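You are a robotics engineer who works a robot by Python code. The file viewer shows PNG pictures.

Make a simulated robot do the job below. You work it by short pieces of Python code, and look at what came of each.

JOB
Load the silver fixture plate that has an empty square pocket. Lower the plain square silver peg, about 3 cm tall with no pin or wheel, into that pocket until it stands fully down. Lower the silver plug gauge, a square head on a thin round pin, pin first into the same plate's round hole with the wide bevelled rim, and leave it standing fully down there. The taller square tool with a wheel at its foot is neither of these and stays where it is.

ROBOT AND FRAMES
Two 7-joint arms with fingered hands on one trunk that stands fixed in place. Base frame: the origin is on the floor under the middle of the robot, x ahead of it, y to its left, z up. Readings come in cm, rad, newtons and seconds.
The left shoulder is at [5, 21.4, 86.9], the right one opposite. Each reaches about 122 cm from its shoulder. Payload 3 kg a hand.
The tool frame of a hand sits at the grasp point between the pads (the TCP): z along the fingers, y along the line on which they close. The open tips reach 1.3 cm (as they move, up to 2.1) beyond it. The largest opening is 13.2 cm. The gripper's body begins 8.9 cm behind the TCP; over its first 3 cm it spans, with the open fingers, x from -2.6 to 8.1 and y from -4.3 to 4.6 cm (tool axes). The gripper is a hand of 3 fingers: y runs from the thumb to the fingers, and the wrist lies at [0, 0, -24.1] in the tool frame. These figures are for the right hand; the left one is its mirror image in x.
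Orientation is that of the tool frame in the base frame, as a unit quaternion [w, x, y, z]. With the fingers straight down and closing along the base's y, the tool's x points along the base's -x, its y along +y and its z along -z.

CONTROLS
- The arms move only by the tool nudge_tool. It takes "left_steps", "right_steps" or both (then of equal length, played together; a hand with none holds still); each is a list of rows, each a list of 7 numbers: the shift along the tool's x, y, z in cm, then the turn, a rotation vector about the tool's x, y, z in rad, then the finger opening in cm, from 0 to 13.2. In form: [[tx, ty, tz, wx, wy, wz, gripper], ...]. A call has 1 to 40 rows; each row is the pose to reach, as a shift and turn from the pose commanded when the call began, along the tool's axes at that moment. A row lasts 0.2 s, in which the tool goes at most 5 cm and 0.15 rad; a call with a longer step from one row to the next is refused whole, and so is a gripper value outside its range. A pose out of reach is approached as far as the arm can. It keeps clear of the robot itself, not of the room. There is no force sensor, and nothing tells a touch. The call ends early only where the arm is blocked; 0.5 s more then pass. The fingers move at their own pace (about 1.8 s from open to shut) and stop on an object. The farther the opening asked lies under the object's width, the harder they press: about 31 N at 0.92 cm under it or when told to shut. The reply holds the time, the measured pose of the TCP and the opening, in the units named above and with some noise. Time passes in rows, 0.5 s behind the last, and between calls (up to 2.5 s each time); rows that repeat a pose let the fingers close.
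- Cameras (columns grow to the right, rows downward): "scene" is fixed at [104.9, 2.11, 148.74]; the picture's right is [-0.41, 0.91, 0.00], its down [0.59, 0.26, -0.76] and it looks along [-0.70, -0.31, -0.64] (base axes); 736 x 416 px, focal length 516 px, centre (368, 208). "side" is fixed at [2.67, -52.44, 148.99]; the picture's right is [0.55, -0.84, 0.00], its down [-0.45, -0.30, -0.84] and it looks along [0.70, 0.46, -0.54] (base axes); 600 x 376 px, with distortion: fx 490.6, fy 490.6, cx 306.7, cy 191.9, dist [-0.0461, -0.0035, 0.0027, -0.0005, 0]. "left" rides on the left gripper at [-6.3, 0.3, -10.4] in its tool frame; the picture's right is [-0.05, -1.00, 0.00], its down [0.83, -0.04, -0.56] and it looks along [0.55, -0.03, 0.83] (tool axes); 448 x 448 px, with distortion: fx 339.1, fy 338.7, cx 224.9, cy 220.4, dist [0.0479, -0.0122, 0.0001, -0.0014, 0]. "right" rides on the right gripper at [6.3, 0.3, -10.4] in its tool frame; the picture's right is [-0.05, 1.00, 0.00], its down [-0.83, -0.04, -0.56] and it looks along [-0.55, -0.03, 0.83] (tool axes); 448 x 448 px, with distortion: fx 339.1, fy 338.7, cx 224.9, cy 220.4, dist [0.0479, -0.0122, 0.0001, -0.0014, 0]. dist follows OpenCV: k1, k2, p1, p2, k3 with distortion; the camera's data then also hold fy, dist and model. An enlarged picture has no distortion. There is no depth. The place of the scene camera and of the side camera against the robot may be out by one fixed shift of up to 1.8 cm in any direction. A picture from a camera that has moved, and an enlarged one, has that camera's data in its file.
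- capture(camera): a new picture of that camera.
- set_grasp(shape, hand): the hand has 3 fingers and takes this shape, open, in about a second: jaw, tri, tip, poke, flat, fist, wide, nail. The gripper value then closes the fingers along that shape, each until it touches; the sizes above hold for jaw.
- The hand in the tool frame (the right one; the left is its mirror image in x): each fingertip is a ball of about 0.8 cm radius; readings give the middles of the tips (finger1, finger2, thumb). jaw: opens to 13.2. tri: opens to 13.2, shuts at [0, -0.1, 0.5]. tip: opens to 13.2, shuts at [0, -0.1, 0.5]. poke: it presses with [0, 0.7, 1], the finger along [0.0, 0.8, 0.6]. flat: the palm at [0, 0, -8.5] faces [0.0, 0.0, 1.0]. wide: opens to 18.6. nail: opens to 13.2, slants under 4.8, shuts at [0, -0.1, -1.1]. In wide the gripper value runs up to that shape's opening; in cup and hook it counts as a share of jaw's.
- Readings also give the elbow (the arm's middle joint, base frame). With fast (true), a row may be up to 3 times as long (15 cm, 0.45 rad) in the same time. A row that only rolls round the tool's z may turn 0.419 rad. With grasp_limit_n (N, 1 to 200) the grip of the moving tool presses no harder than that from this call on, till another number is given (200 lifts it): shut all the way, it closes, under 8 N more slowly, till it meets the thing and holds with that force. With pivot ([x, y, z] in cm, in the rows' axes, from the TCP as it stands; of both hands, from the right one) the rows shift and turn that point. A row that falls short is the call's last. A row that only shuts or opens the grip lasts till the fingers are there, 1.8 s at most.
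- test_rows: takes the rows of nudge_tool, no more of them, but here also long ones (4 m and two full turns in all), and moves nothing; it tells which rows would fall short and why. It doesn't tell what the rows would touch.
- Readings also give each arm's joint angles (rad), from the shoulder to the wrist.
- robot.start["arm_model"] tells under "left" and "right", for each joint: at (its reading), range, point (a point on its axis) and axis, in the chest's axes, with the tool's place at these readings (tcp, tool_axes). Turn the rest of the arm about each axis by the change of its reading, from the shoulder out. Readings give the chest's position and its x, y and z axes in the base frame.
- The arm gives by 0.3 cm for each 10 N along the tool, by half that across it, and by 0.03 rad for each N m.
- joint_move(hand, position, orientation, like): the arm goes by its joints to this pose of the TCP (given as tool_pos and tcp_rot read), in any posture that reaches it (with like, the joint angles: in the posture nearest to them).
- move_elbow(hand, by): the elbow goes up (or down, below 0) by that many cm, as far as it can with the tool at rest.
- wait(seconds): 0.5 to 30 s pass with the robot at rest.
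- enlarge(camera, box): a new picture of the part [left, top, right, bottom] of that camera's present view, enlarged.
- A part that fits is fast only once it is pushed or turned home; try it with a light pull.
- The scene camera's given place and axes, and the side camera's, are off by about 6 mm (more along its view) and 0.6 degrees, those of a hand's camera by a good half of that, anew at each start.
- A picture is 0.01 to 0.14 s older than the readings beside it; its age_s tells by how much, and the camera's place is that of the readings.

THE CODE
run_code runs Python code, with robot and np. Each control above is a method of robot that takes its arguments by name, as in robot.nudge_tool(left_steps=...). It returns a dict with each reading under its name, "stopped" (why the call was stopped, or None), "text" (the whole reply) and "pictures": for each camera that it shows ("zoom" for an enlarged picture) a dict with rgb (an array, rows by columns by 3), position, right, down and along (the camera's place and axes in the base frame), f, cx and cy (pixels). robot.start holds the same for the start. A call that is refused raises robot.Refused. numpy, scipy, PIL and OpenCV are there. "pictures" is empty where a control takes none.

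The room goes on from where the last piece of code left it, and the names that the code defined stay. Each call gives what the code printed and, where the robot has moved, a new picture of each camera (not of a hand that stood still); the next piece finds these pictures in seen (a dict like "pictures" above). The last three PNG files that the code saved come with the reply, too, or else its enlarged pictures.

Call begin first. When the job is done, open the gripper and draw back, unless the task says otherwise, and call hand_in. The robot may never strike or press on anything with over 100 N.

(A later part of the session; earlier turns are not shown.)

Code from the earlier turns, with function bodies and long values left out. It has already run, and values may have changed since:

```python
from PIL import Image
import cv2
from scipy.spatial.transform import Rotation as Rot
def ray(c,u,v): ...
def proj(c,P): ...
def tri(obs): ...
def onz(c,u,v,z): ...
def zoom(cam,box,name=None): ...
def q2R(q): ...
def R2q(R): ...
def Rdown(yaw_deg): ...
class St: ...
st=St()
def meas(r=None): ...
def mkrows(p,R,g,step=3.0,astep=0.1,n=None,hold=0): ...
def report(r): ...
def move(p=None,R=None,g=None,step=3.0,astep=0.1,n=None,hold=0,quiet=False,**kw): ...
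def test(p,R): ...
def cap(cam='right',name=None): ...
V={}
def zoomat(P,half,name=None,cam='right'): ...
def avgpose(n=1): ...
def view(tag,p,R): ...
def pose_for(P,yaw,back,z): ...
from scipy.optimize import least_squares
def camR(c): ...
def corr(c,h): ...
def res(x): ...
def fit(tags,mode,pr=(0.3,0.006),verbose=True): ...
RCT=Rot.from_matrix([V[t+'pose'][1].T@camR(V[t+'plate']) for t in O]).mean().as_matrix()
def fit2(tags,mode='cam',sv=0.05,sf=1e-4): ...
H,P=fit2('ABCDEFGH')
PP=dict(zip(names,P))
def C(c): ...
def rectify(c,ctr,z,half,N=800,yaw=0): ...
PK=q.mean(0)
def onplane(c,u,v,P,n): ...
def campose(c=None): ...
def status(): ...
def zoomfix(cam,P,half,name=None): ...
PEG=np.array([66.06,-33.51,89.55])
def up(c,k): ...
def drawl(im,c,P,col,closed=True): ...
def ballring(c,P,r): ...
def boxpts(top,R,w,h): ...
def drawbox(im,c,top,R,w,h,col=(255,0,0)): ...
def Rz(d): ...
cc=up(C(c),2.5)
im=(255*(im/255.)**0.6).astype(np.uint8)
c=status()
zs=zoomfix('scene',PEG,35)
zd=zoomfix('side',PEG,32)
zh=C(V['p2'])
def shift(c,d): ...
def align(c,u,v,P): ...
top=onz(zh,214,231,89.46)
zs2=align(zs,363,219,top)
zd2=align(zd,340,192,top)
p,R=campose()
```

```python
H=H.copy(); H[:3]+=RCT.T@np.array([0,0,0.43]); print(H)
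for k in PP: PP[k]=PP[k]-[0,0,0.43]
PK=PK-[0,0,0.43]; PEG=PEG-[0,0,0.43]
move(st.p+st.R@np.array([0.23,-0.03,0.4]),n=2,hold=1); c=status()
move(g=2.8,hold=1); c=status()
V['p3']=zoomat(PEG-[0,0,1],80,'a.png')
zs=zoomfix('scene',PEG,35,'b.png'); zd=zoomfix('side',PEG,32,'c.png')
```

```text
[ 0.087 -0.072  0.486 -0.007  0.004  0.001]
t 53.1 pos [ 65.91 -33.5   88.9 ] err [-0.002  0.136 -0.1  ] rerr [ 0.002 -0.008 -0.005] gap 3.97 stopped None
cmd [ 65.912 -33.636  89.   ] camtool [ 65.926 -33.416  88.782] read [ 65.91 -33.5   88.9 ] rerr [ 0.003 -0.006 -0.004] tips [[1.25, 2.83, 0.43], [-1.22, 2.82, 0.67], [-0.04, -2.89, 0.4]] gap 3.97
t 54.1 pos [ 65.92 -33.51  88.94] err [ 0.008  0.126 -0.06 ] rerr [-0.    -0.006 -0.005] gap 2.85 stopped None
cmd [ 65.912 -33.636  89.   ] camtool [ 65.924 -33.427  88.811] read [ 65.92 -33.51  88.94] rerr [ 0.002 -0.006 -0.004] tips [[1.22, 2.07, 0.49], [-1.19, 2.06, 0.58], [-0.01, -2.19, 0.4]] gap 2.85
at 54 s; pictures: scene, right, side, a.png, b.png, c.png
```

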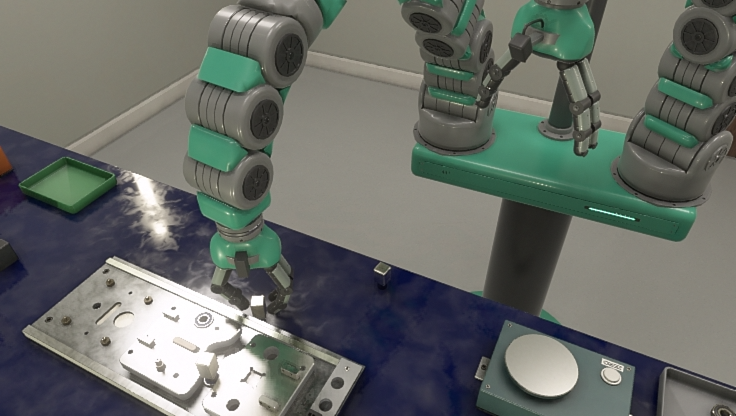

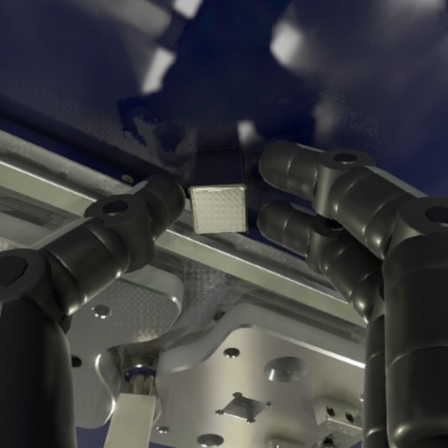

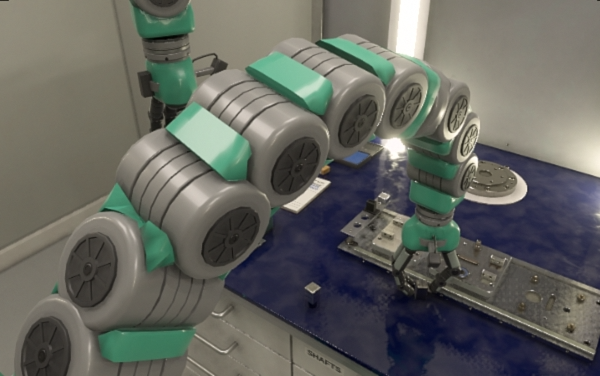

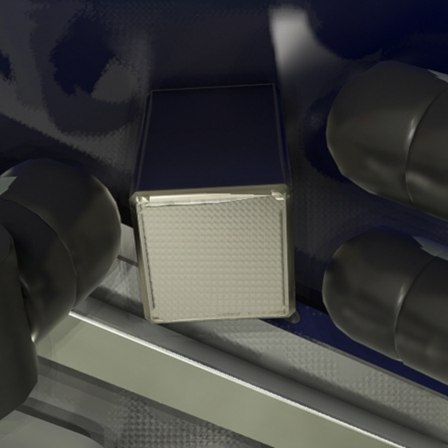

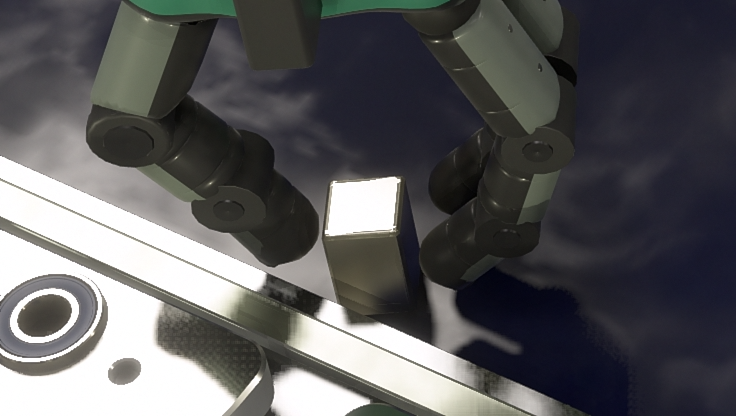

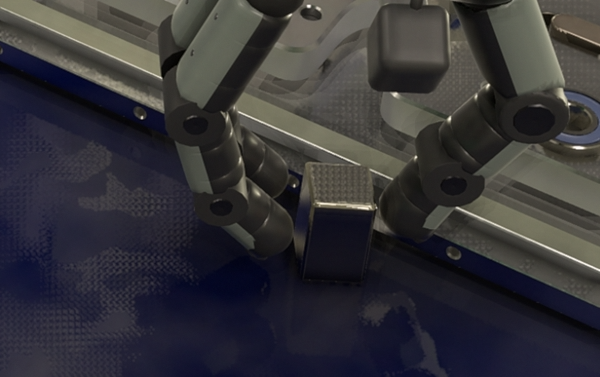

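```python
move(st.p+st.R@np.array([0,-0.12,0]),n=1,hold=1); c=status()
move(g=0.0,hold=3,grasp_limit_n=6); c=status()
V['p4']=zoomat(PEG-[0,0,1],80)
move(g=0.0,hold=3,grasp_limit_n=14); c=status()
V['p5']=zoomat(PEG-[0,0,1],80)
Image.fromarray(np.hstack([V['p4']['rgb'],V['p5']['rgb']])).save('a.png')
zs=zoomfix('scene',PEG,35,'b.png'); zd=zoomfix('side',PEG,32,'c.png')
```

```text
t 54.7 pos [ 65.71 -33.67  88.85] err [-0.259  0.072 -0.15 ] rerr [ 0.002 -0.008 -0.005] gap 2.79 stopped None
cmd [ 65.969 -33.742  89.   ] camtool [ 65.723 -33.615  88.84 ] read [ 65.71 -33.67  88.85] rerr [ 0.    -0.005 -0.003] tips [[1.21, 2.25, 0.45], [-1.24, 2.24, 0.5], [-0.05, -2.33, 0.42]] gap 2.79
t 56.1 pos [ 65.71 -33.66  88.84] err [-0.259  0.082 -0.16 ] rerr [-0.    -0.006 -0.005] gap 1.49 stopped None
cmd [ 65.969 -33.742  89.   ] camtool [ 65.731 -33.615  88.839] read [ 65.71 -33.66  88.84] rerr [ 0.    -0.005 -0.003] tips [[1.22, 1.37, 0.49], [-1.21, 1.51, 0.51], [0.02, -1.76, 0.4]] gap 1.49
t 57.0 pos [ 65.71 -33.67  88.86] err [-0.259  0.072 -0.14 ] rerr [ 0.    -0.008 -0.005] gap 1.3 stopped None
cmd [ 65.969 -33.742  89.   ] camtool [ 65.722 -33.615  88.85 ] read [ 65.71 -33.67  88.86] rerr [ 0.    -0.005 -0.003] tips [[1.16, 0.81, 0.26], [-1.21, 1.51, 0.51], [0.04, -1.43, 0.21]] gap 1.3
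at 57 s; pictures: scene, right, side, a.png, b.png, c.png
```

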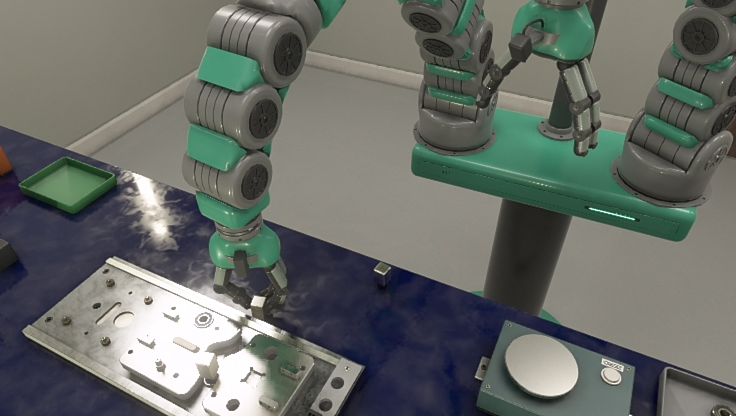

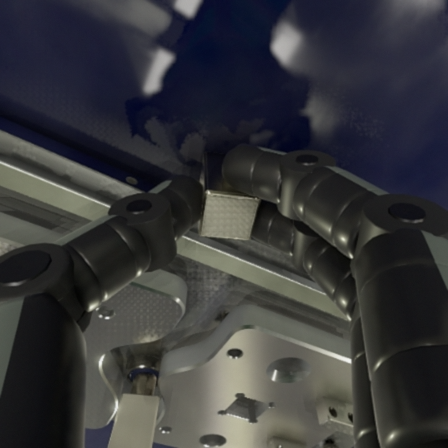

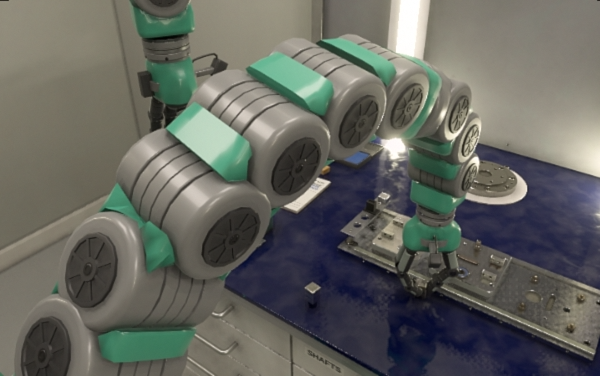

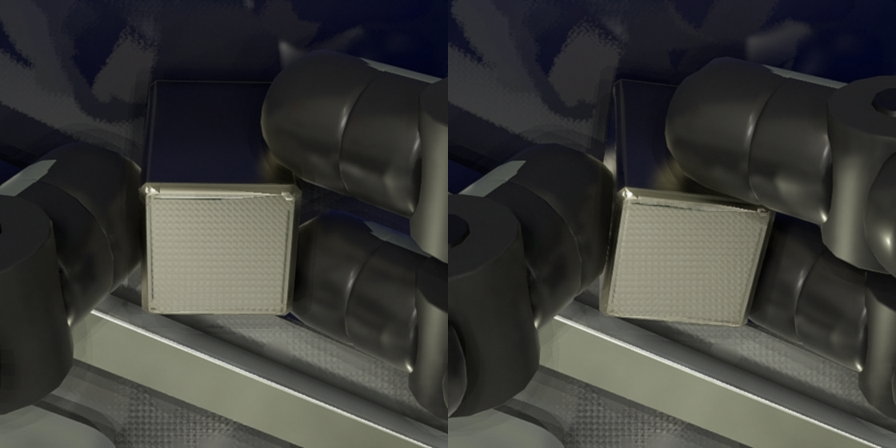

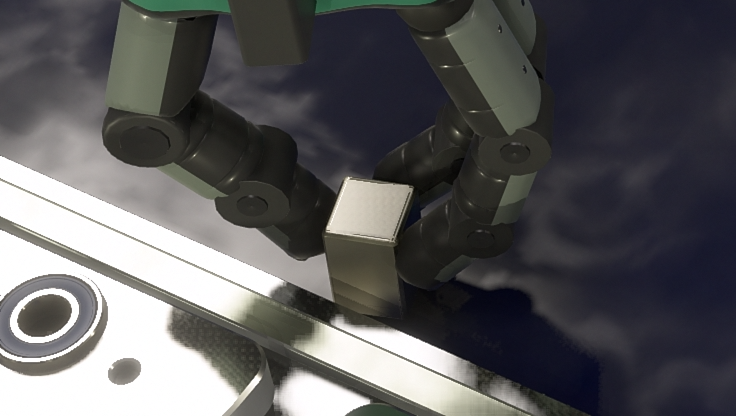

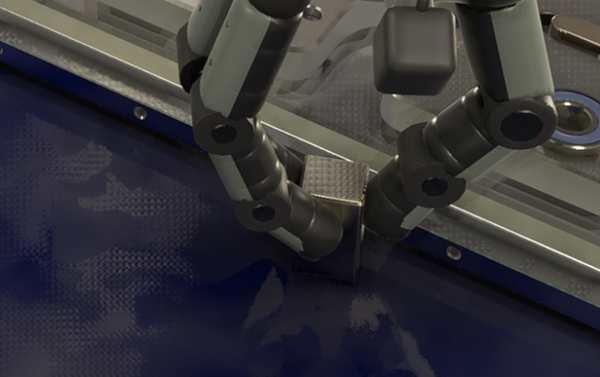

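```python
move(g=2.6,hold=1,grasp_limit_n=6); move(g=4.0,hold=1); c=status()
V['p6']=zoomat(PEG-[0,0,1],80,'a.png')
move(st.p+[0,0,4],step=1,hold=1)
def rec():
    p,R=campose(); pm,_=meas(); return p-st.p,pm-st.p,Rot.from_matrix(R@st.R.T).as_rotvec()
print(*rec())
for d in [[.1,0,0]]*4+[[-.1,0,0]]*4+[[0,.1,0]]*3+[[0,-.1,0]]*3+[[0,0,-.1]]*3+[[.02,0,0]]*3+[[0,0,0]]*2:
    r=move(st.p+d,n=1,hold=1,quiet=True); print(d,*rec(),r['right_joint angles'])
```

```text
t 58.4 pos [ 65.71 -33.66  88.85] err [-0.259  0.082 -0.15 ] rerr [ 0.001 -0.006 -0.003] gap 2.59 stopped None
t 59.4 pos [ 65.71 -33.66  88.85] err [-0.259  0.082 -0.15 ] rerr [ 0.001 -0.006 -0.003] gap 3.92 stopped None
cmd [ 65.969 -33.742  89.   ] camtool [ 65.731 -33.615  88.849] read [ 65.71 -33.66  88.85] rerr [ 0.    -0.005 -0.003] tips [[1.17, 2.84, 0.44], [-1.22, 2.82, 0.49], [-0.04, -2.89, 0.38]] gap 3.92
t 60.6 pos [ 65.79 -33.49  93.  ] err [-0.179  0.252  0.   ] rerr [ 0.003 -0.005 -0.003] gap 3.92 stopped None
[-0.074  0.021 -0.176] [-0.179  0.252  0.   ] [ 0.001 -0.004 -0.002]
[0.1, 0, 0] [-0.054 -0.04  -0.127] [-0.079  0.092 -0.03 ] [ 0.001 -0.005 -0.004] [0.075, 0.22, 0.105, 0.305, -0.171, 0.415, -2.215]
[0.1, 0, 0] [-0.087  0.074 -0.066] [ 0.031  0.052 -0.13 ] [ 0.002 -0.005 -0.003] [0.075, 0.222, 0.105, 0.304, -0.171, 0.415, -2.217]
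[0.1, 0, 0] [-0.09   0.01  -0.168] [-0.089  0.022 -0.14 ] [ 0.003 -0.006 -0.002] [0.073, 0.223, 0.105, 0.304, -0.171, 0.417, -2.217]
[0.1, 0, 0] [-0.01   0.034 -0.16 ] [-0.069  0.072 -0.01 ] [-0.    -0.006 -0.004] [0.073, 0.223, 0.106, 0.302, -0.171, 0.417, -2.218]
[-0.1, 0, 0] [-0.234  0.086 -0.223] [-0.169  0.102 -0.15 ] [-0.    -0.006 -0.003] [0.073, 0.223, 0.105, 0.304, -0.171, 0.415, -2.217]
[-0.1, 0, 0] [-0.118  0.025 -0.288] [-0.129  0.102 -0.29 ] [ 0.001 -0.005 -0.003] [0.073, 0.222, 0.105, 0.305, -0.171, 0.414, -2.215]
[-0.1, 0, 0] [-0.022  0.032 -0.399] [-0.279  0.102 -0.34 ] [ 0.001 -0.005 -0.002] [0.075, 0.22, 0.105, 0.309, -0.173, 0.412, -2.215]
[-0.1, 0, 0] [-0.214  0.115 -0.391] [-0.259  0.172 -0.28 ] [-0.001 -0.007 -0.004] [0.075, 0.218, 0.105, 0.311, -0.173, 0.41, -2.213]
[0, 0.1, 0] [-0.08   0.213 -0.336] [-0.139  0.092 -0.27 ] [ 0.    -0.004 -0.002] [0.073, 0.22, 0.105, 0.309, -0.171, 0.412, -2.211]
[0, 0.1, 0] [-0.082  0.114 -0.336] [-0.139 -0.008 -0.27 ] [ 0.    -0.004 -0.002] [0.073, 0.22, 0.105, 0.309, -0.171, 0.412, -2.211]
[0, 0.1, 0] [ 0.035  0.107 -0.263] [-0.119  0.032 -0.24 ] [ 0.001 -0.006 -0.002] [0.072, 0.22, 0.105, 0.309, -0.171, 0.412, -2.21]
[0, -0.1, 0] [-0.108  0.05  -0.27 ] [-0.029  0.092 -0.21 ] [ 0.001 -0.003 -0.004] [0.073, 0.22, 0.105, 0.309, -0.171, 0.414, -2.211]
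[0, -0.1, 0] [-0.048  0.033 -0.246] [-0.059 -0.018 -0.17 ] [ 0.001 -0.005 -0.002] [0.075, 0.22, 0.106, 0.309, -0.173, 0.414, -2.215]
[0, -0.1, 0] [ 0.073  0.063 -0.284] [ 0.001  0.032 -0.14 ] [ 0.002 -0.004 -0.005] [0.075, 0.222, 0.106, 0.305, -0.173, 0.415, -2.215]
[0, 0, -0.1] [ 0.054 -0.073 -0.247] [-0.059 -0.078 -0.22 ] [-0.001 -0.006 -0.004] [0.075, 0.222, 0.106, 0.307, -0.173, 0.414, -2.215]
[0, 0, -0.1] [-0.017  0.084 -0.227] [ 0.001  0.032 -0.09 ] [ 0.002 -0.006 -0.002] [0.075, 0.222, 0.106, 0.307, -0.173, 0.412, -2.215]
[0, 0, -0.1] [ 0.044 -0.041 -0.302] [-0.099  0.012 -0.19 ] [ 0.001 -0.004 -0.003] [0.077, 0.22, 0.106, 0.309, -0.175, 0.41, -2.215]
[0.02, 0, 0] [ 0.013 -0.041 -0.292] [-0.129  0.012 -0.18 ] [ 0.001 -0.004 -0.003] [0.077, 0.22, 0.106, 0.309, -0.175, 0.41, -2.215]
[0.02, 0, 0] [ 0.003 -0.04  -0.302] [-0.149  0.012 -0.19 ] [ 0.001 -0.004 -0.003] [0.077, 0.22, 0.106, 0.309, -0.175, 0.41, -2.215]
[0.02, 0, 0] [ 0.079  0.077 -0.406] [-0.019  0.102 -0.29 ] [ 0.001 -0.007 -0.005] [0.075, 0.222, 0.106, 0.309, -0.175, 0.41, -2.215]
[0, 0, 0] [ 0.072  0.077 -0.394] [-0.019  0.092 -0.28 ] [ 0.001 -0.007 -0.005] [0.075, 0.222, 0.106, 0.309, -0.175, 0.41, -2.215]
[0, 0, 0] [ 0.071  0.077 -0.394] [-0.019  0.092 -0.28 ] [ 0.001 -0.007 -0.005] [0.075, 0.222, 0.106, 0.309, -0.175, 0.41, -2.215]
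at 73 s; pictures: scene, right, side, a.png
```

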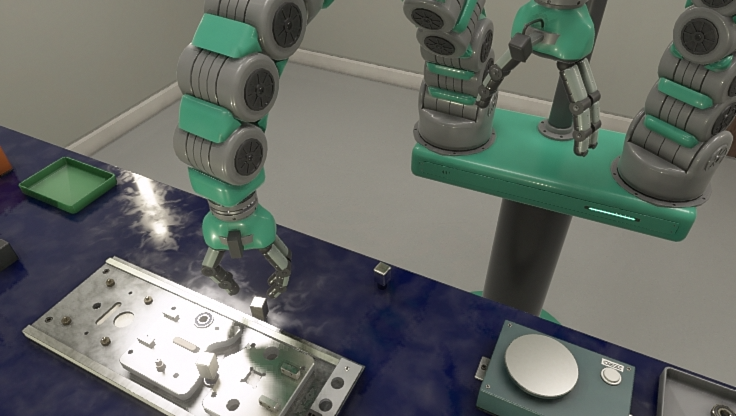

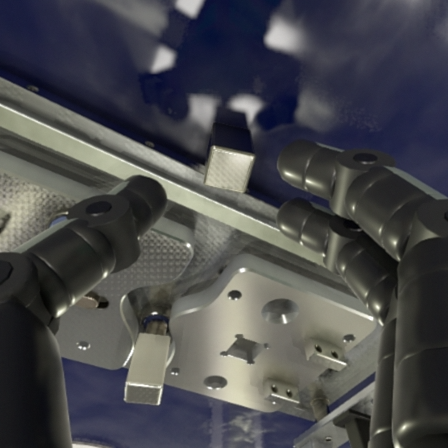

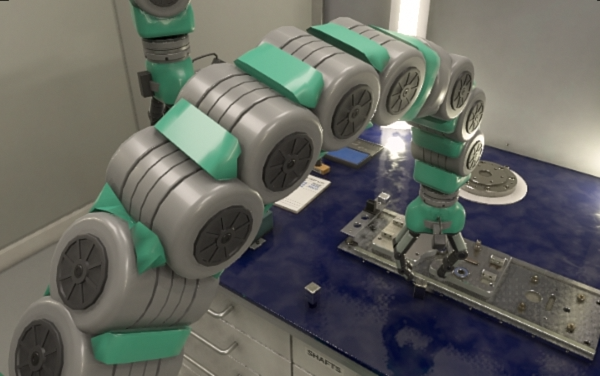

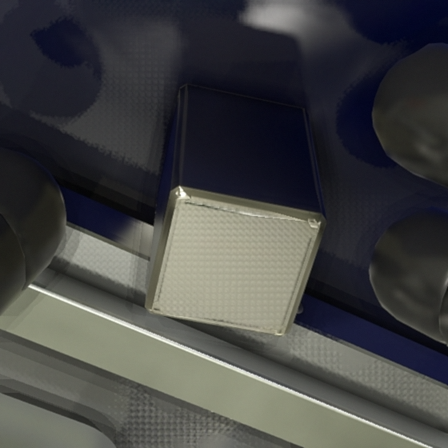

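```python
def fixedcam(c,ref):
    d=dict(c)
    for k in ['position','right','down','along']: d[k]=ref[k]
    return d
def gray(im): return cv2.cvtColor(im,cv2.COLOR_RGB2GRAY).astype(np.float32)
box=[180,110,290,220]
ref=zoom('right',box); refC=C(ref); pref=st.p.copy(); cref=campose()[0]; rref=meas()[0]
ctr=np.array([66.1,-33.4])
def patch(c): 
    g=gray(rectify(c,ctr,89.05,1.35,200)); return cv2.GaussianBlur(g,(0,0),1.5)
T0=patch(refC)
def track():
    z=zoom('right',box); g=patch(fixedcam(z,refC))
    W=np.eye(2,3,dtype=np.float32)
    sh,_=cv2.phaseCorrelate(T0,g); W[:,2]=sh
    try: _,W=cv2.findTransformECC(T0,g,W,cv2.MOTION_TRANSLATION,(3,100,1e-6))
    except Exception as e: print('ecc fail')
    return -np.array([W[1,2],W[0,2]])*2.7/200
def eff(d):
    r=np.array([*ctr,89.05])-refC['position']; return d[:2]-d[2]*r[:2]/r[2]
for d in [[.1,0,0]]*2+[[-.1,0,0]]*4+[[.1,0,0]]*2+[[0,.02,0]]*8+[[0,-.04,0]]*6+[[0,0,-.1]]*3:
    r=move(st.p+d,n=1,hold=1,quiet=True); print(d,'cmd',eff(st.p-pref),'true',track(),'cam',eff(campose()[0]-cref),'read',eff(meas()[0]-rref))
Image.fromarray(T0.astype(np.uint8)).save('a.png')
```

```text
[0.1, 0, 0] cmd [0.1 0. ] true [ 0.001 -0.001] cam [-0. -0.] read [0. 0.]
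[0.1, 0, 0] cmd [0.2 0. ] true [0.13  0.014] cam [0.22  0.014] read [ 0.061 -0.154]
[-0.1, 0, 0] cmd [0.1 0. ] true [0.146 0.014] cam [0.231 0.004] read [ 0.076 -0.162]
[-0.1, 0, 0] cmd [0. 0.] true [0.025 0.06 ] cam [-0.167  0.022] read [0.021 0.061]
[-0.1, 0, 0] cmd [-0.1  0. ] true [-0.085  0.023] cam [-0.115  0.013] read [-0.     0.045]
[-0.1, 0, 0] cmd [-0.2  0. ] true [-0.195  0.073] cam [-0.268  0.1  ] read [-0.203  0.004]
[0.1, 0, 0] cmd [-0.1  0. ] true [-0.098  0.02 ] cam [-0.098 -0.088] read [-0.113 -0.051]
[0.1, 0, 0] cmd [0. 0.] true [-0.012  0.062] cam [-0.14 -0.01] read [0.041 0.081]
[0, 0.02, 0] cmd [0.   0.02] true [-0.003  0.059] cam [-0.122 -0.008] read [0.056 0.073]
[0, 0.02, 0] cmd [0.   0.04] true [ 0.024 -0.026] cam [-0.11  -0.157] read [ 0.017 -0.086]
[0, 0.02, 0] cmd [0.   0.06] true [0.002 0.057] cam [-0.048 -0.013] read [-0.058  0.116]
[0, 0.02, 0] cmd [0.   0.08] true [-0.008  0.059] cam [-0.053 -0.011] read [-0.058  0.126]
[0, 0.02, 0] cmd [0.  0.1] true [-0.036  0.148] cam [-0.152  0.19 ] read [-0.129  0.061]
[0, 0.02, 0] cmd [0.   0.12] true [-0.047  0.149] cam [-0.158  0.192] read [-0.129  0.061]
[0, 0.02, 0] cmd [0.   0.14] true [0.057 0.207] cam [0.107 0.234] read [-0.025  0.128]
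[0, 0.02, 0] cmd [0.   0.16] true [0.074 0.206] cam [0.124 0.233] read [-0.015  0.128]
[0, -0.04, 0] cmd [0.   0.12] true [-0.007  0.163] cam [-0.089  0.109] read [-0.    0.11]
[0, -0.04, 0] cmd [0.   0.08] true [-0.016  0.165] cam [-0.094  0.11 ] read [-0.01  0.11]
[0, -0.04, 0] cmd [0.   0.04] true [-0.127  0.106] cam [-0.194  0.113] read [-0.11   0.005]
[0, -0.04, 0] cmd [0. 0.] true [-0.102  0.018] cam [-0.242 -0.084] read [-0.117 -0.064]
[0, -0.04, 0] cmd [ 0.   -0.04] true [-0.038 -0.048] cam [-0.048 -0.029] read [-0.096 -0.123]
[0, -0.04, 0] cmd [ 0.   -0.08] true [-0.012 -0.135] cam [-0.026 -0.091] read [-0.056 -0.178]
[0, 0, -0.1] cmd [-0.043 -0.101] true [-0.066 -0.074] cam [-0.183 -0.086] read [-0.18 -0.1 ]
[0, 0, -0.1] cmd [-0.085 -0.123] true [ 0.038 -0.113] cam [ 0.055 -0.16 ] read [ 0.    -0.245]
ecc fail
[0, 0, -0.1] cmd [-0.128 -0.144] true [0.519 0.673] cam [-0.121 -0.326] read [ 0.013 -0.239]
at 85 s; pictures: scene, side, a.png
```

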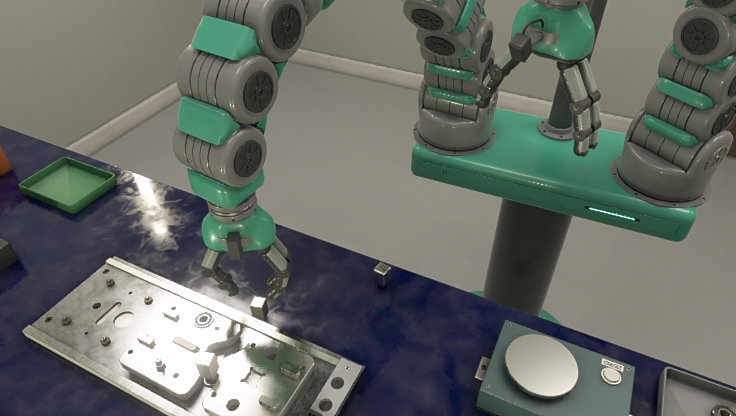

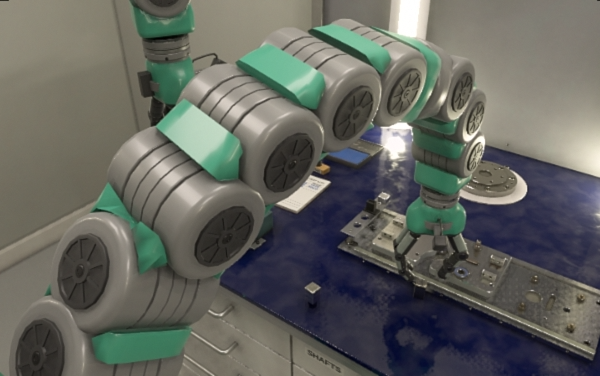

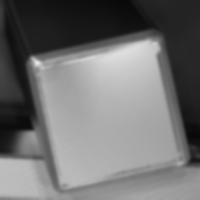

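```python
q=np.array([onz(C(V['p6']),*uv,89.03) for uv in [(174,186),(327,216),(287,337),(144,310)]]); d=np.roll(q,-1,0)-q
print(q.mean(0),np.linalg.norm(d,axis=1),np.degrees(np.arctan2(d[:,1],d[:,0]))%90)
yaw=float(np.mean(np.degrees(np.arctan2(d[:,1],d[:,0]))%90)); PEG=q.mean(0)+[0,0,0.09]
move([PEG[0],PEG[1],92.5],Rdown(yaw),hold=1)
move([PEG[0],PEG[1],89.0],step=0.7,hold=1)
move(g=2.9,hold=1); c=status()
BOXP=[150,130,310,290]
def toolcam(c):
    # camera in the tool frame (fixed mount, corrected)
    d=dict(c); R=RCT@Rot.from_rotvec(H[3:6]).as_matrix()
    d['position']=np.array([6.3,0.3,-10.4])+RCT@H[:3]; d['right'],d['down'],d['along']=R.T
    return d
def gam(im,g=0.6): return (255*(im/255.)**g).astype(np.uint8)
z=zoom('right',[165,135,285,255]); V['p7']=z
Image.fromarray(gam(up(z,2)['rgb'],0.7)).save('a.png')
zs=zoomfix('scene',PEG,35,'b.png'); zd=zoomfix('side',PEG,32,'c.png')
```

```text
[ 66.038 -33.256  89.03 ] [1.86  1.882 1.894 1.859] [12.64  12.786 11.929 11.748]
t 86.4 pos [ 65.96 -33.27  92.17] err [-0.078 -0.014 -0.33 ] rerr [-0.004 -0.002  0.002] gap 3.92 stopped None
t 87.7 pos [ 65.91 -33.27  88.76] err [-0.128 -0.014 -0.24 ] rerr [-0.002 -0.004  0.002] gap 3.92 stopped None
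t 88.5 pos [ 65.91 -33.27  88.78] err [-0.128 -0.014 -0.22 ] rerr [-0.002 -0.002  0.002] gap 2.95 stopped None
cmd [ 66.038 -33.256  89.   ] camtool [ 66.102 -33.303  88.795] read [ 65.91 -33.27  88.78] rerr [-0.002 -0.003  0.004] tips [[1.23, 2.31, 0.48], [-1.26, 2.29, 0.56], [0.01, -2.3, 0.43]] gap 2.95
at 89 s; pictures: scene, right, side, a.png, b.png, c.png
```

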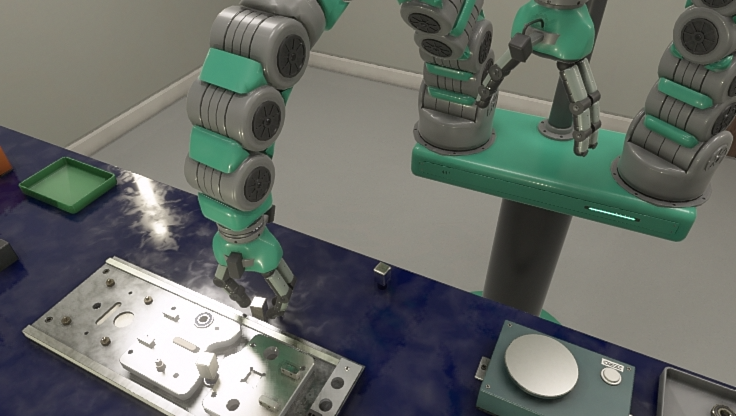

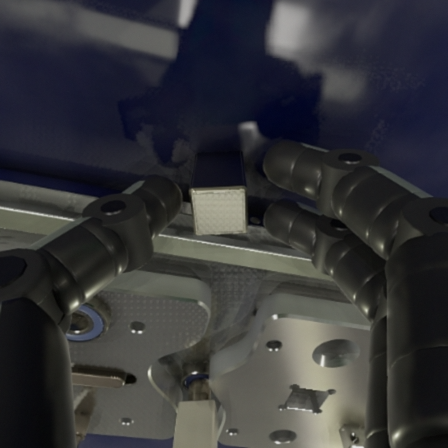

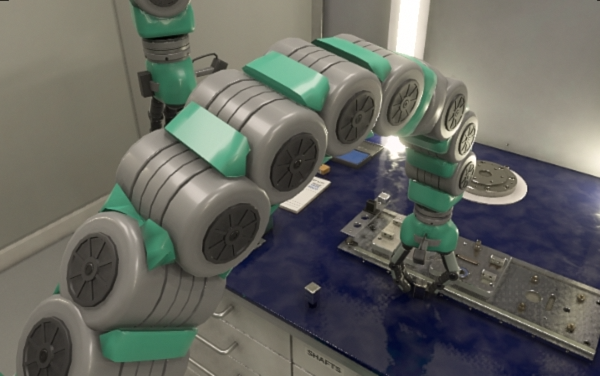

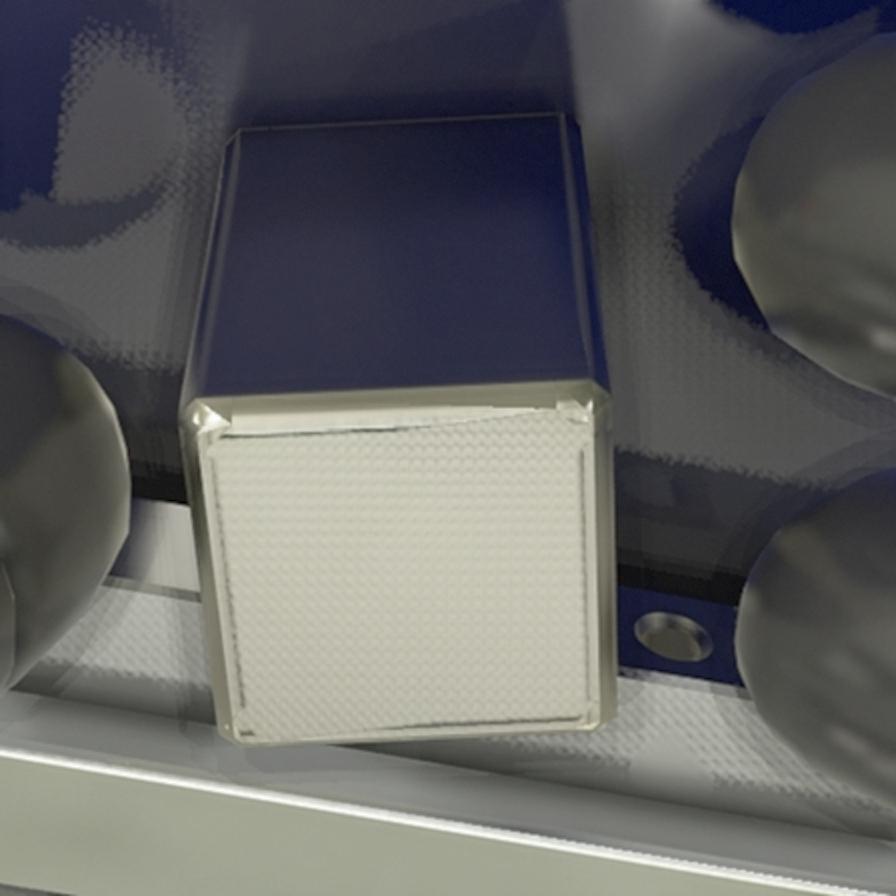

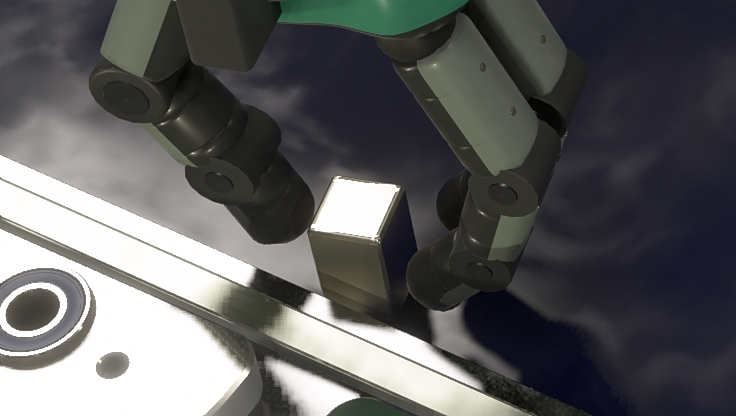

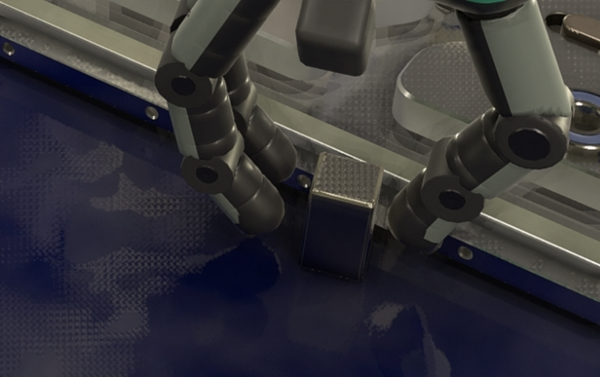

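```python
z=zoom('right',[135,110,335,310]); V['p8']=up(z,2)
Image.fromarray(gam(V['p8']['rgb'],0.55)).save('a.png')
V['s8']=up(zoomfix('scene',PEG-[0,0,0.8],18),1.5); V['d8']=up(zoomfix('side',PEG-[0,0,1.2],18),1.8)
Image.fromarray(gam(V['s8']['rgb'],0.6)).save('b.png');Image.fromarray(gam(V['d8']['rgb'],0.55)).save('c.png')
```

```text
at 89 s; pictures: a.png, b.png, c.png
```

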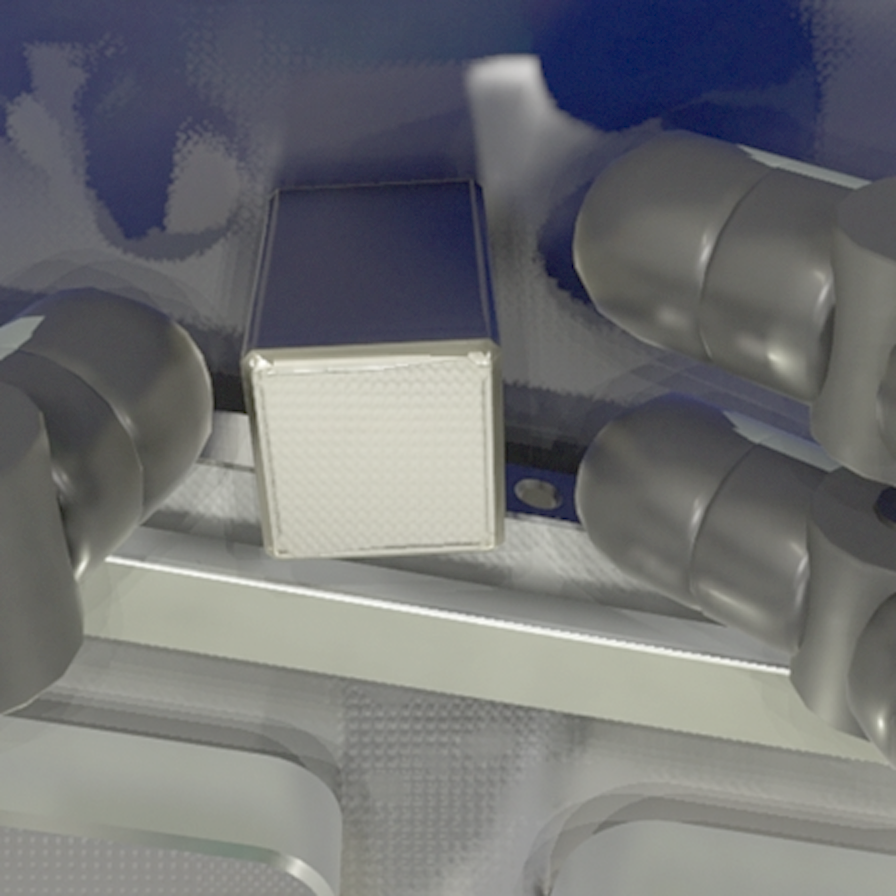

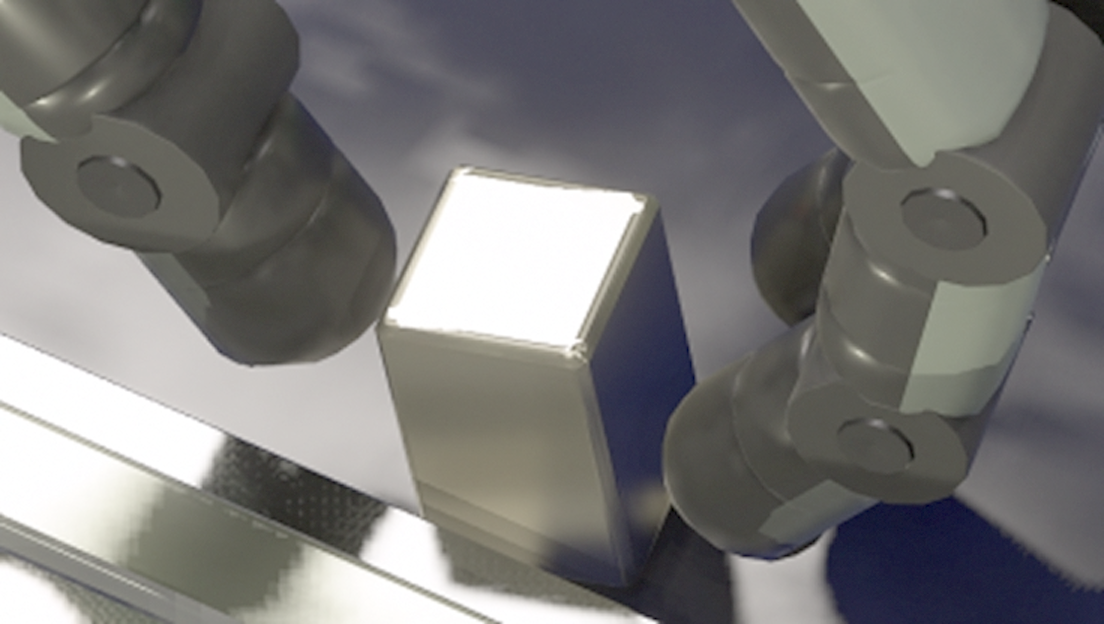

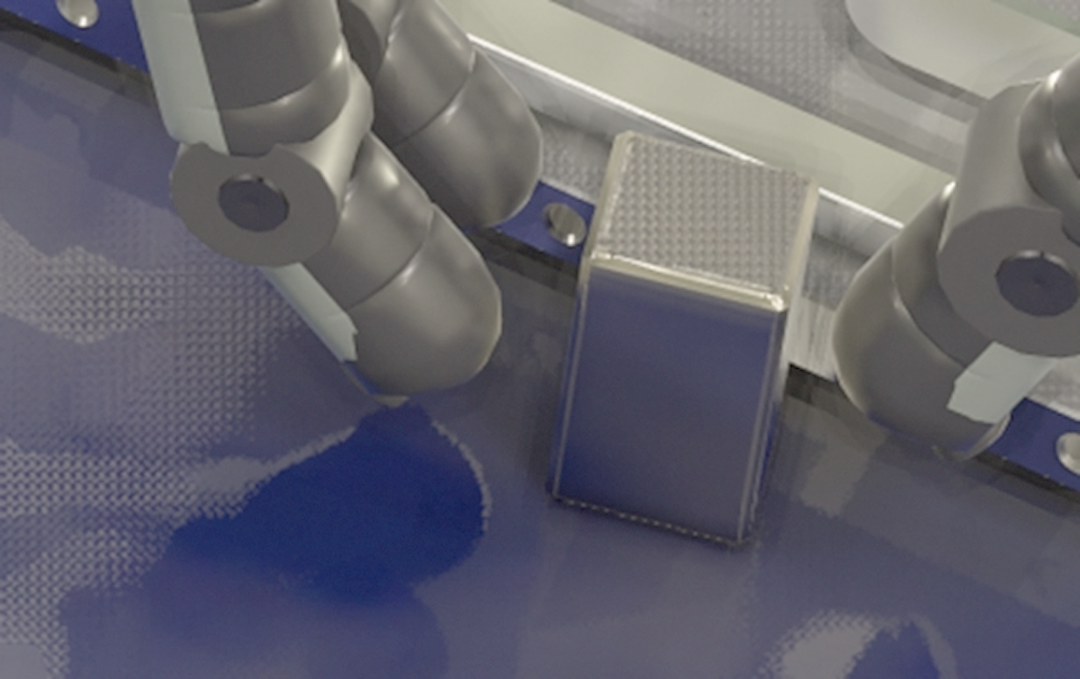

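```python
zh=C(V['p8']); p,R=campose(V['p8'])
def diagc(a,b,c_,d):
    h=lambda q:np.array([*q,1.]); x=np.cross(np.cross(h(a),h(c_)),np.cross(h(b),h(d))); return x[:2]/x[2]
cor=[(246,352),(497,340),(501,549),(268,558)]
for zt in [88.9,89.03,89.15]:
    q=np.array([onz(zh,*uv,zt) for uv in cor]); print(zt,np.linalg.norm(np.roll(q,-1,0)-q,axis=1),R.T@(q.mean(0)-p))
top=np.array([onz(zh,*uv,89.03) for uv in cor]).mean(0)
zs2=align(V['s8'],*diagc((453,169),(660,200),(586,368),(378,327)),top)
zd2=align(V['d8'],*diagc((619,137),(820,185),(783,318),(582,266)),top)
sil={'f1':[(zh,[(660,133),(612,160),(581,212),(574,250),(590,297),(630,333)]),(zs2,[(785,180),(757,215),(751,250),(762,295),(790,322)]),(zd2,[(485,262),(501,310),(490,360),(455,386),(420,394)])],
'f2':[(zh,[(660,397),(612,418),(584,460),(577,495),(590,540),(625,573)]),(zs2,[(697,384),(670,418),(664,460),(678,510),(725,548)]),(zd2,[(527,100),(542,145),(533,195),(505,222)])],
'th':[(zh,[(95,289),(150,305),(195,342),(212,395),(200,455)]),(zs2,[(380,205),(397,255),(383,312),(335,353),(290,364)]),(zd2,[(860,272),(836,315),(836,365),(862,408),(900,433)])]}
def fitball(obs,P0,r=None):
    def f(x):
        out=[]
        for c,uvs in obs:
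            for uv in uvs:
                o,d=ray(c,*uv); out.append(np.linalg.norm(np.cross(x[:3]-o,d))-(x[3] if r is None else r))
        return np.array(out)
    s=least_squares(f,np.r_[P0,0.8]); return s.x,s.fun.std()
for nm,t in zip(['f1','f2','th'],st.last['right_fingertips']):
    x,e=fitball(sil[nm],p+R@np.array(t)); print(nm,'rel top',R.T@(x[:3]-top),'r',x[3],e,'tool',R.T@(x[:3]-p),t)
```

```text
88.9 [1.843 1.899 1.873 1.887] [-0.216 -0.096 -0.105]
89.03 [1.819 1.874 1.848 1.862] [-0.132 -0.089 -0.235]
89.15 [1.796 1.851 1.825 1.839] [-0.055 -0.084 -0.355]
f1 rel top [1.307 2.334 0.726] r 0.7663651210573879 0.02687998755337203 tool [1.175 2.244 0.491] [1.23, 2.31, 0.48]
f2 rel top [-0.988  2.424  0.737] r 0.8119664344929444 0.024860887136058742 tool [-1.12   2.334  0.502] [-1.26, 2.29, 0.56]
th rel top [ 0.142 -2.218  0.648] r 0.8879658115404547 0.026597701572567318 tool [ 0.009 -2.307  0.414] [0.01, -2.3, 0.43]
at 89 s; pictures: none, as the robot has not moved
```

```python
def toolpatch(z,ctr,zt,half=1.15,N=200):
    return cv2.GaussianBlur(gray(rectify(toolcam(z),ctr,zt,half,N)),(0,0),1.5)
def ecc(T,g,half,N=200):
    res=cv2.matchTemplate(cv2.copyMakeBorder(g,40,40,40,40,cv2.BORDER_REPLICATE),T,cv2.TM_CCOEFF_NORMED)
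    _,mx,_,loc=cv2.minMaxLoc(res)
    W=np.eye(2,3,dtype=np.float32); W[:,2]=np.array(loc)-40
    try: mx,W=cv2.findTransformECC(T,g,W,cv2.MOTION_TRANSLATION,(3,100,1e-6))
    except Exception as e: print('ecc fail')
    return np.array([W[1,2],W[0,2]])*2*half/N,mx
zb=[135,110,335,310]
ref=zoom('right',zb); c0=np.array([-0.132,-0.089]); T=toolpatch(ref,c0,-0.235)
for i in range(6):
    z=zoom('right',zb); d,mx=ecc(T,toolpatch(z,c0,-0.235),1.15); pos=c0+d; err=pos-np.array([0.02,0.0]); print(pos,mx,meas()[0])
    if np.abs(err).max()<0.04: break
    move(st.p+st.R@np.array([*(err*0.8),0]),n=1,hold=1,quiet=True)
Image.fromarray(gam(up(z,2)['rgb'],0.55)).save('a.png')
```

```text
[-0.132 -0.089] 0.9999857844332267 [ 65.91 -33.27  88.78]
[-0.018  0.035] 0.9906680192781938 [ 66.22 -33.34  88.76]
at 89 s; pictures: scene, side, a.png
```

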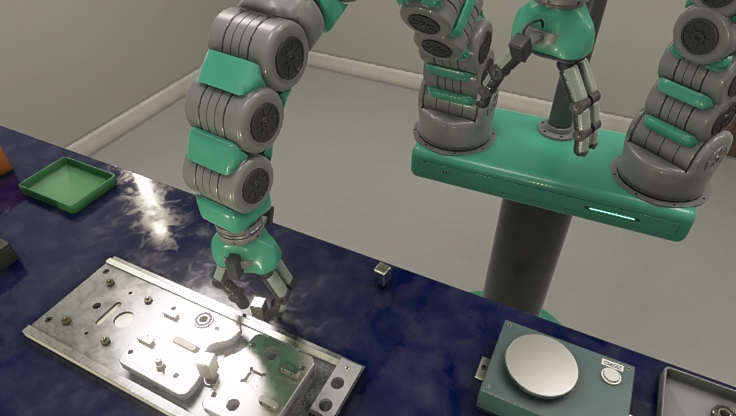

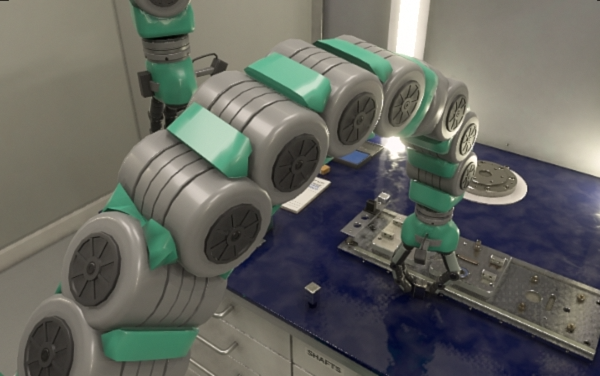

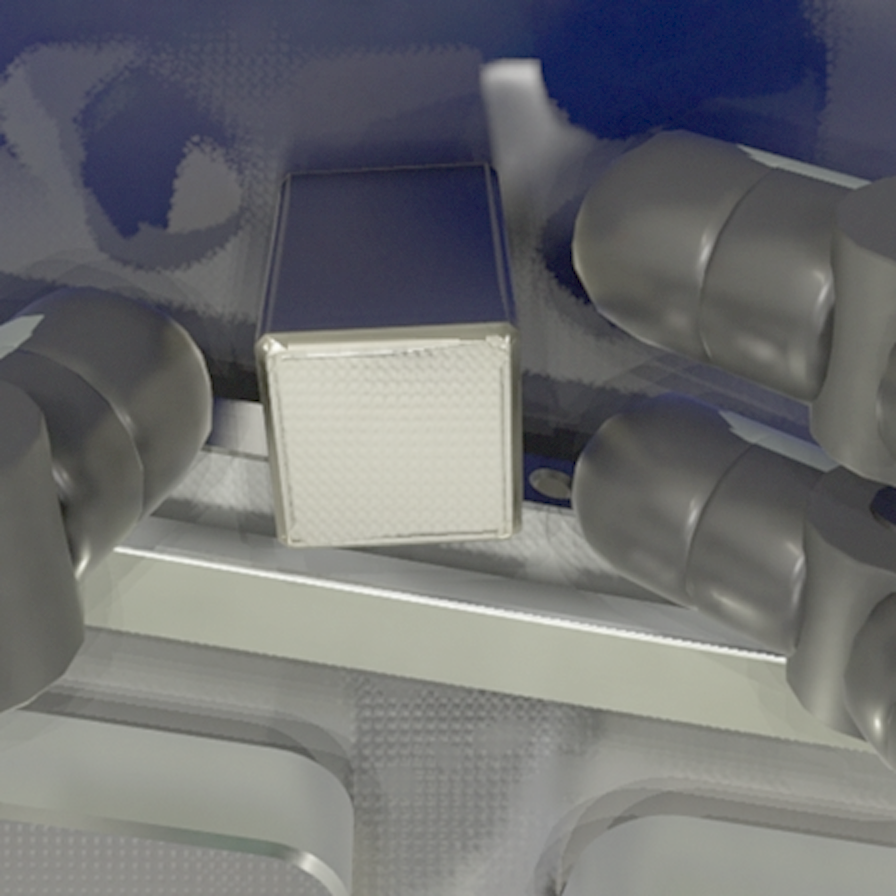

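```python
V['free']=z
move(g=0.0,hold=4,grasp_limit_n=6); c=status()
z=zoom('right',zb); Image.fromarray(gam(up(z,2)['rgb'],0.55)).save('a.png')
zs=zoomfix('scene',PEG,25,'b.png'); zd=zoomfix('side',PEG,25,'c.png')
```

```text
t 90.8 pos [ 66.22 -33.34  88.79] err [ 0.048 -0.041 -0.21 ] rerr [-0.002 -0.004  0.002] gap 1.54 stopped None
cmd [ 66.172 -33.299  89.   ] camtool [ 66.239 -33.443  88.735] read [ 66.22 -33.34  88.79] rerr [-0.003 -0.001  0.004] tips [[1.24, 1.63, 0.49], [-1.29, 1.64, 0.54], [-0.05, -1.53, 0.41]] gap 1.54
at 91 s; pictures: scene, right, side, a.png, b.png, c.png
```

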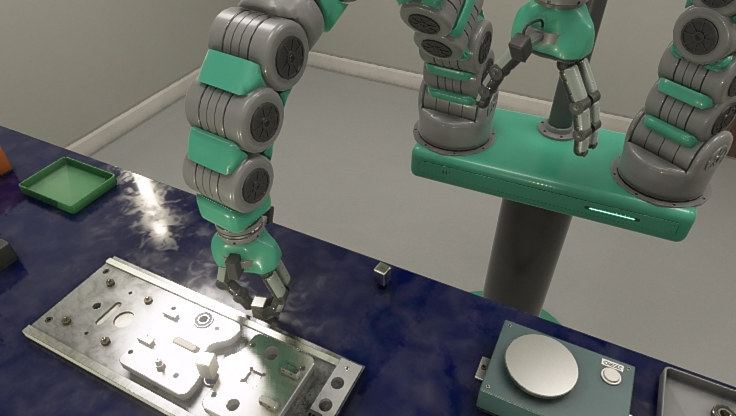

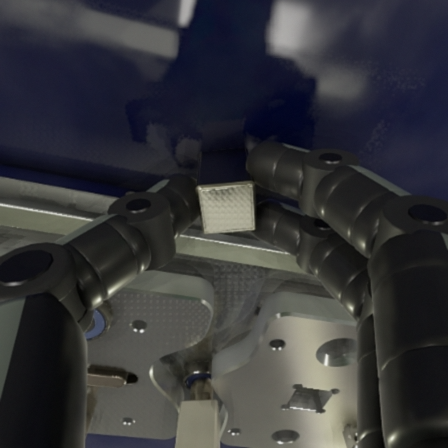

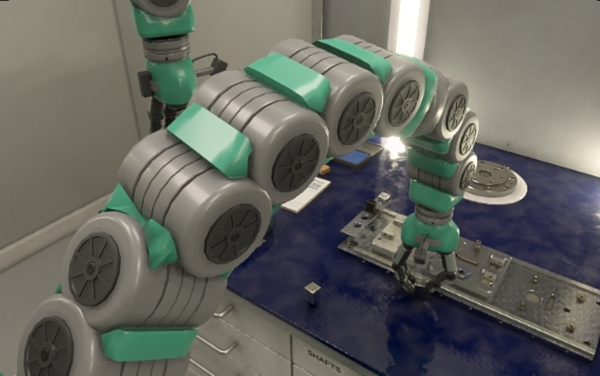

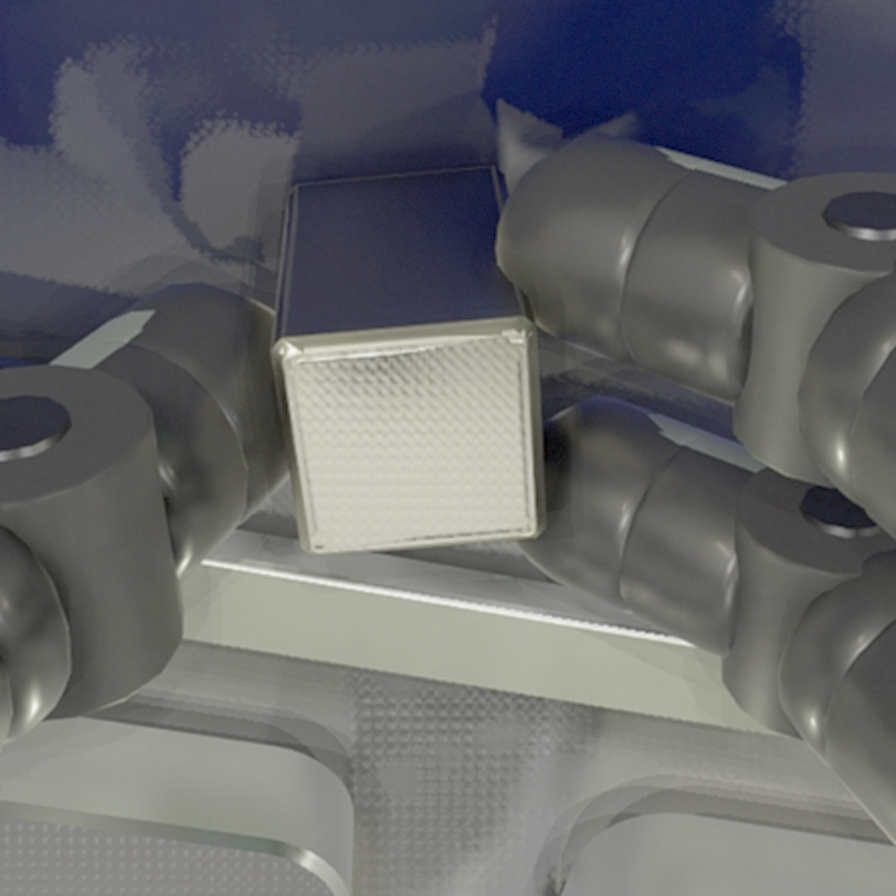

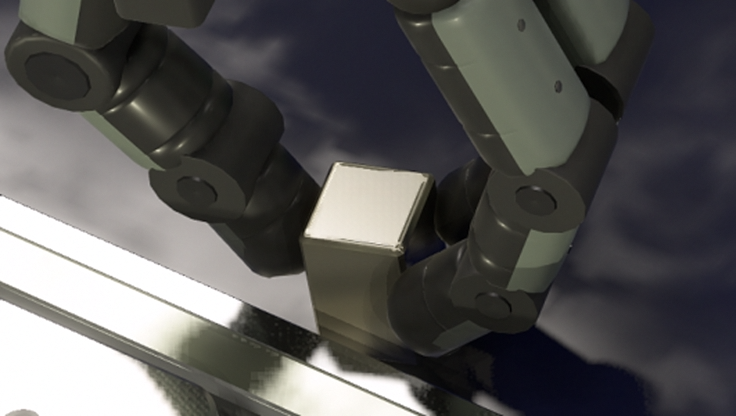

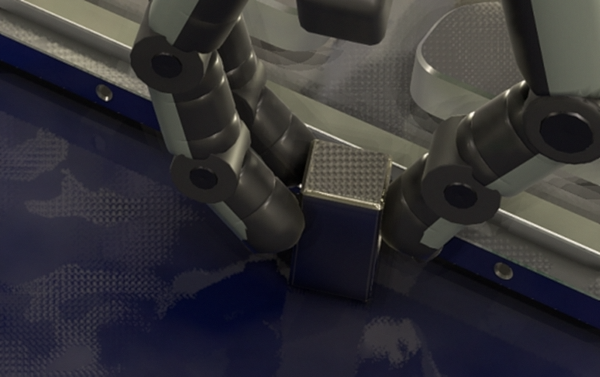

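```python
V['g0']=z
move(st.p+[0,0,2],step=0.5,hold=1); c=status(); V['g1']=zoom('right',zb)
move(st.p+[0,0,6],step=1.0,hold=1); c=status(); V['g2']=zoom('right',zb)
Image.fromarray(gam(np.hstack([V[k]['rgb'] for k in ['g0','g1','g2']]),0.55)).save('a.png')
zs=zoomfix('scene',st.p-[0,0,1.3],25,'b.png'); zd=zoomfix('side',st.p-[0,0,1.3],25,'c.png')
```

```text
t 91.9 pos [ 66.13 -33.34  90.82] err [-0.042 -0.041 -0.18 ] rerr [-0.002 -0.004  0.002] gap 1.55 stopped None
cmd [ 66.172 -33.299  91.   ] camtool [ 66.211 -33.386  90.853] read [ 66.13 -33.34  90.82] rerr [-0.002 -0.002  0.004] tips [[1.24, 1.63, 0.49], [-1.29, 1.64, 0.54], [-0.05, -1.53, 0.41]] gap 1.55
t 93.5 pos [ 66.12 -33.55  96.82] err [-0.052 -0.251 -0.18 ] rerr [-0.002 -0.002  0.002] gap 1.55 stopped None
cmd [ 66.172 -33.299  97.   ] camtool [ 65.994 -33.547  96.83 ] read [ 66.12 -33.55  96.82] rerr [-0.001 -0.002  0.004] tips [[1.24, 1.63, 0.49], [-1.29, 1.64, 0.54], [-0.05, -1.53, 0.41]] gap 1.55
at 94 s; pictures: scene, right, side, a.png, b.png, c.png
```

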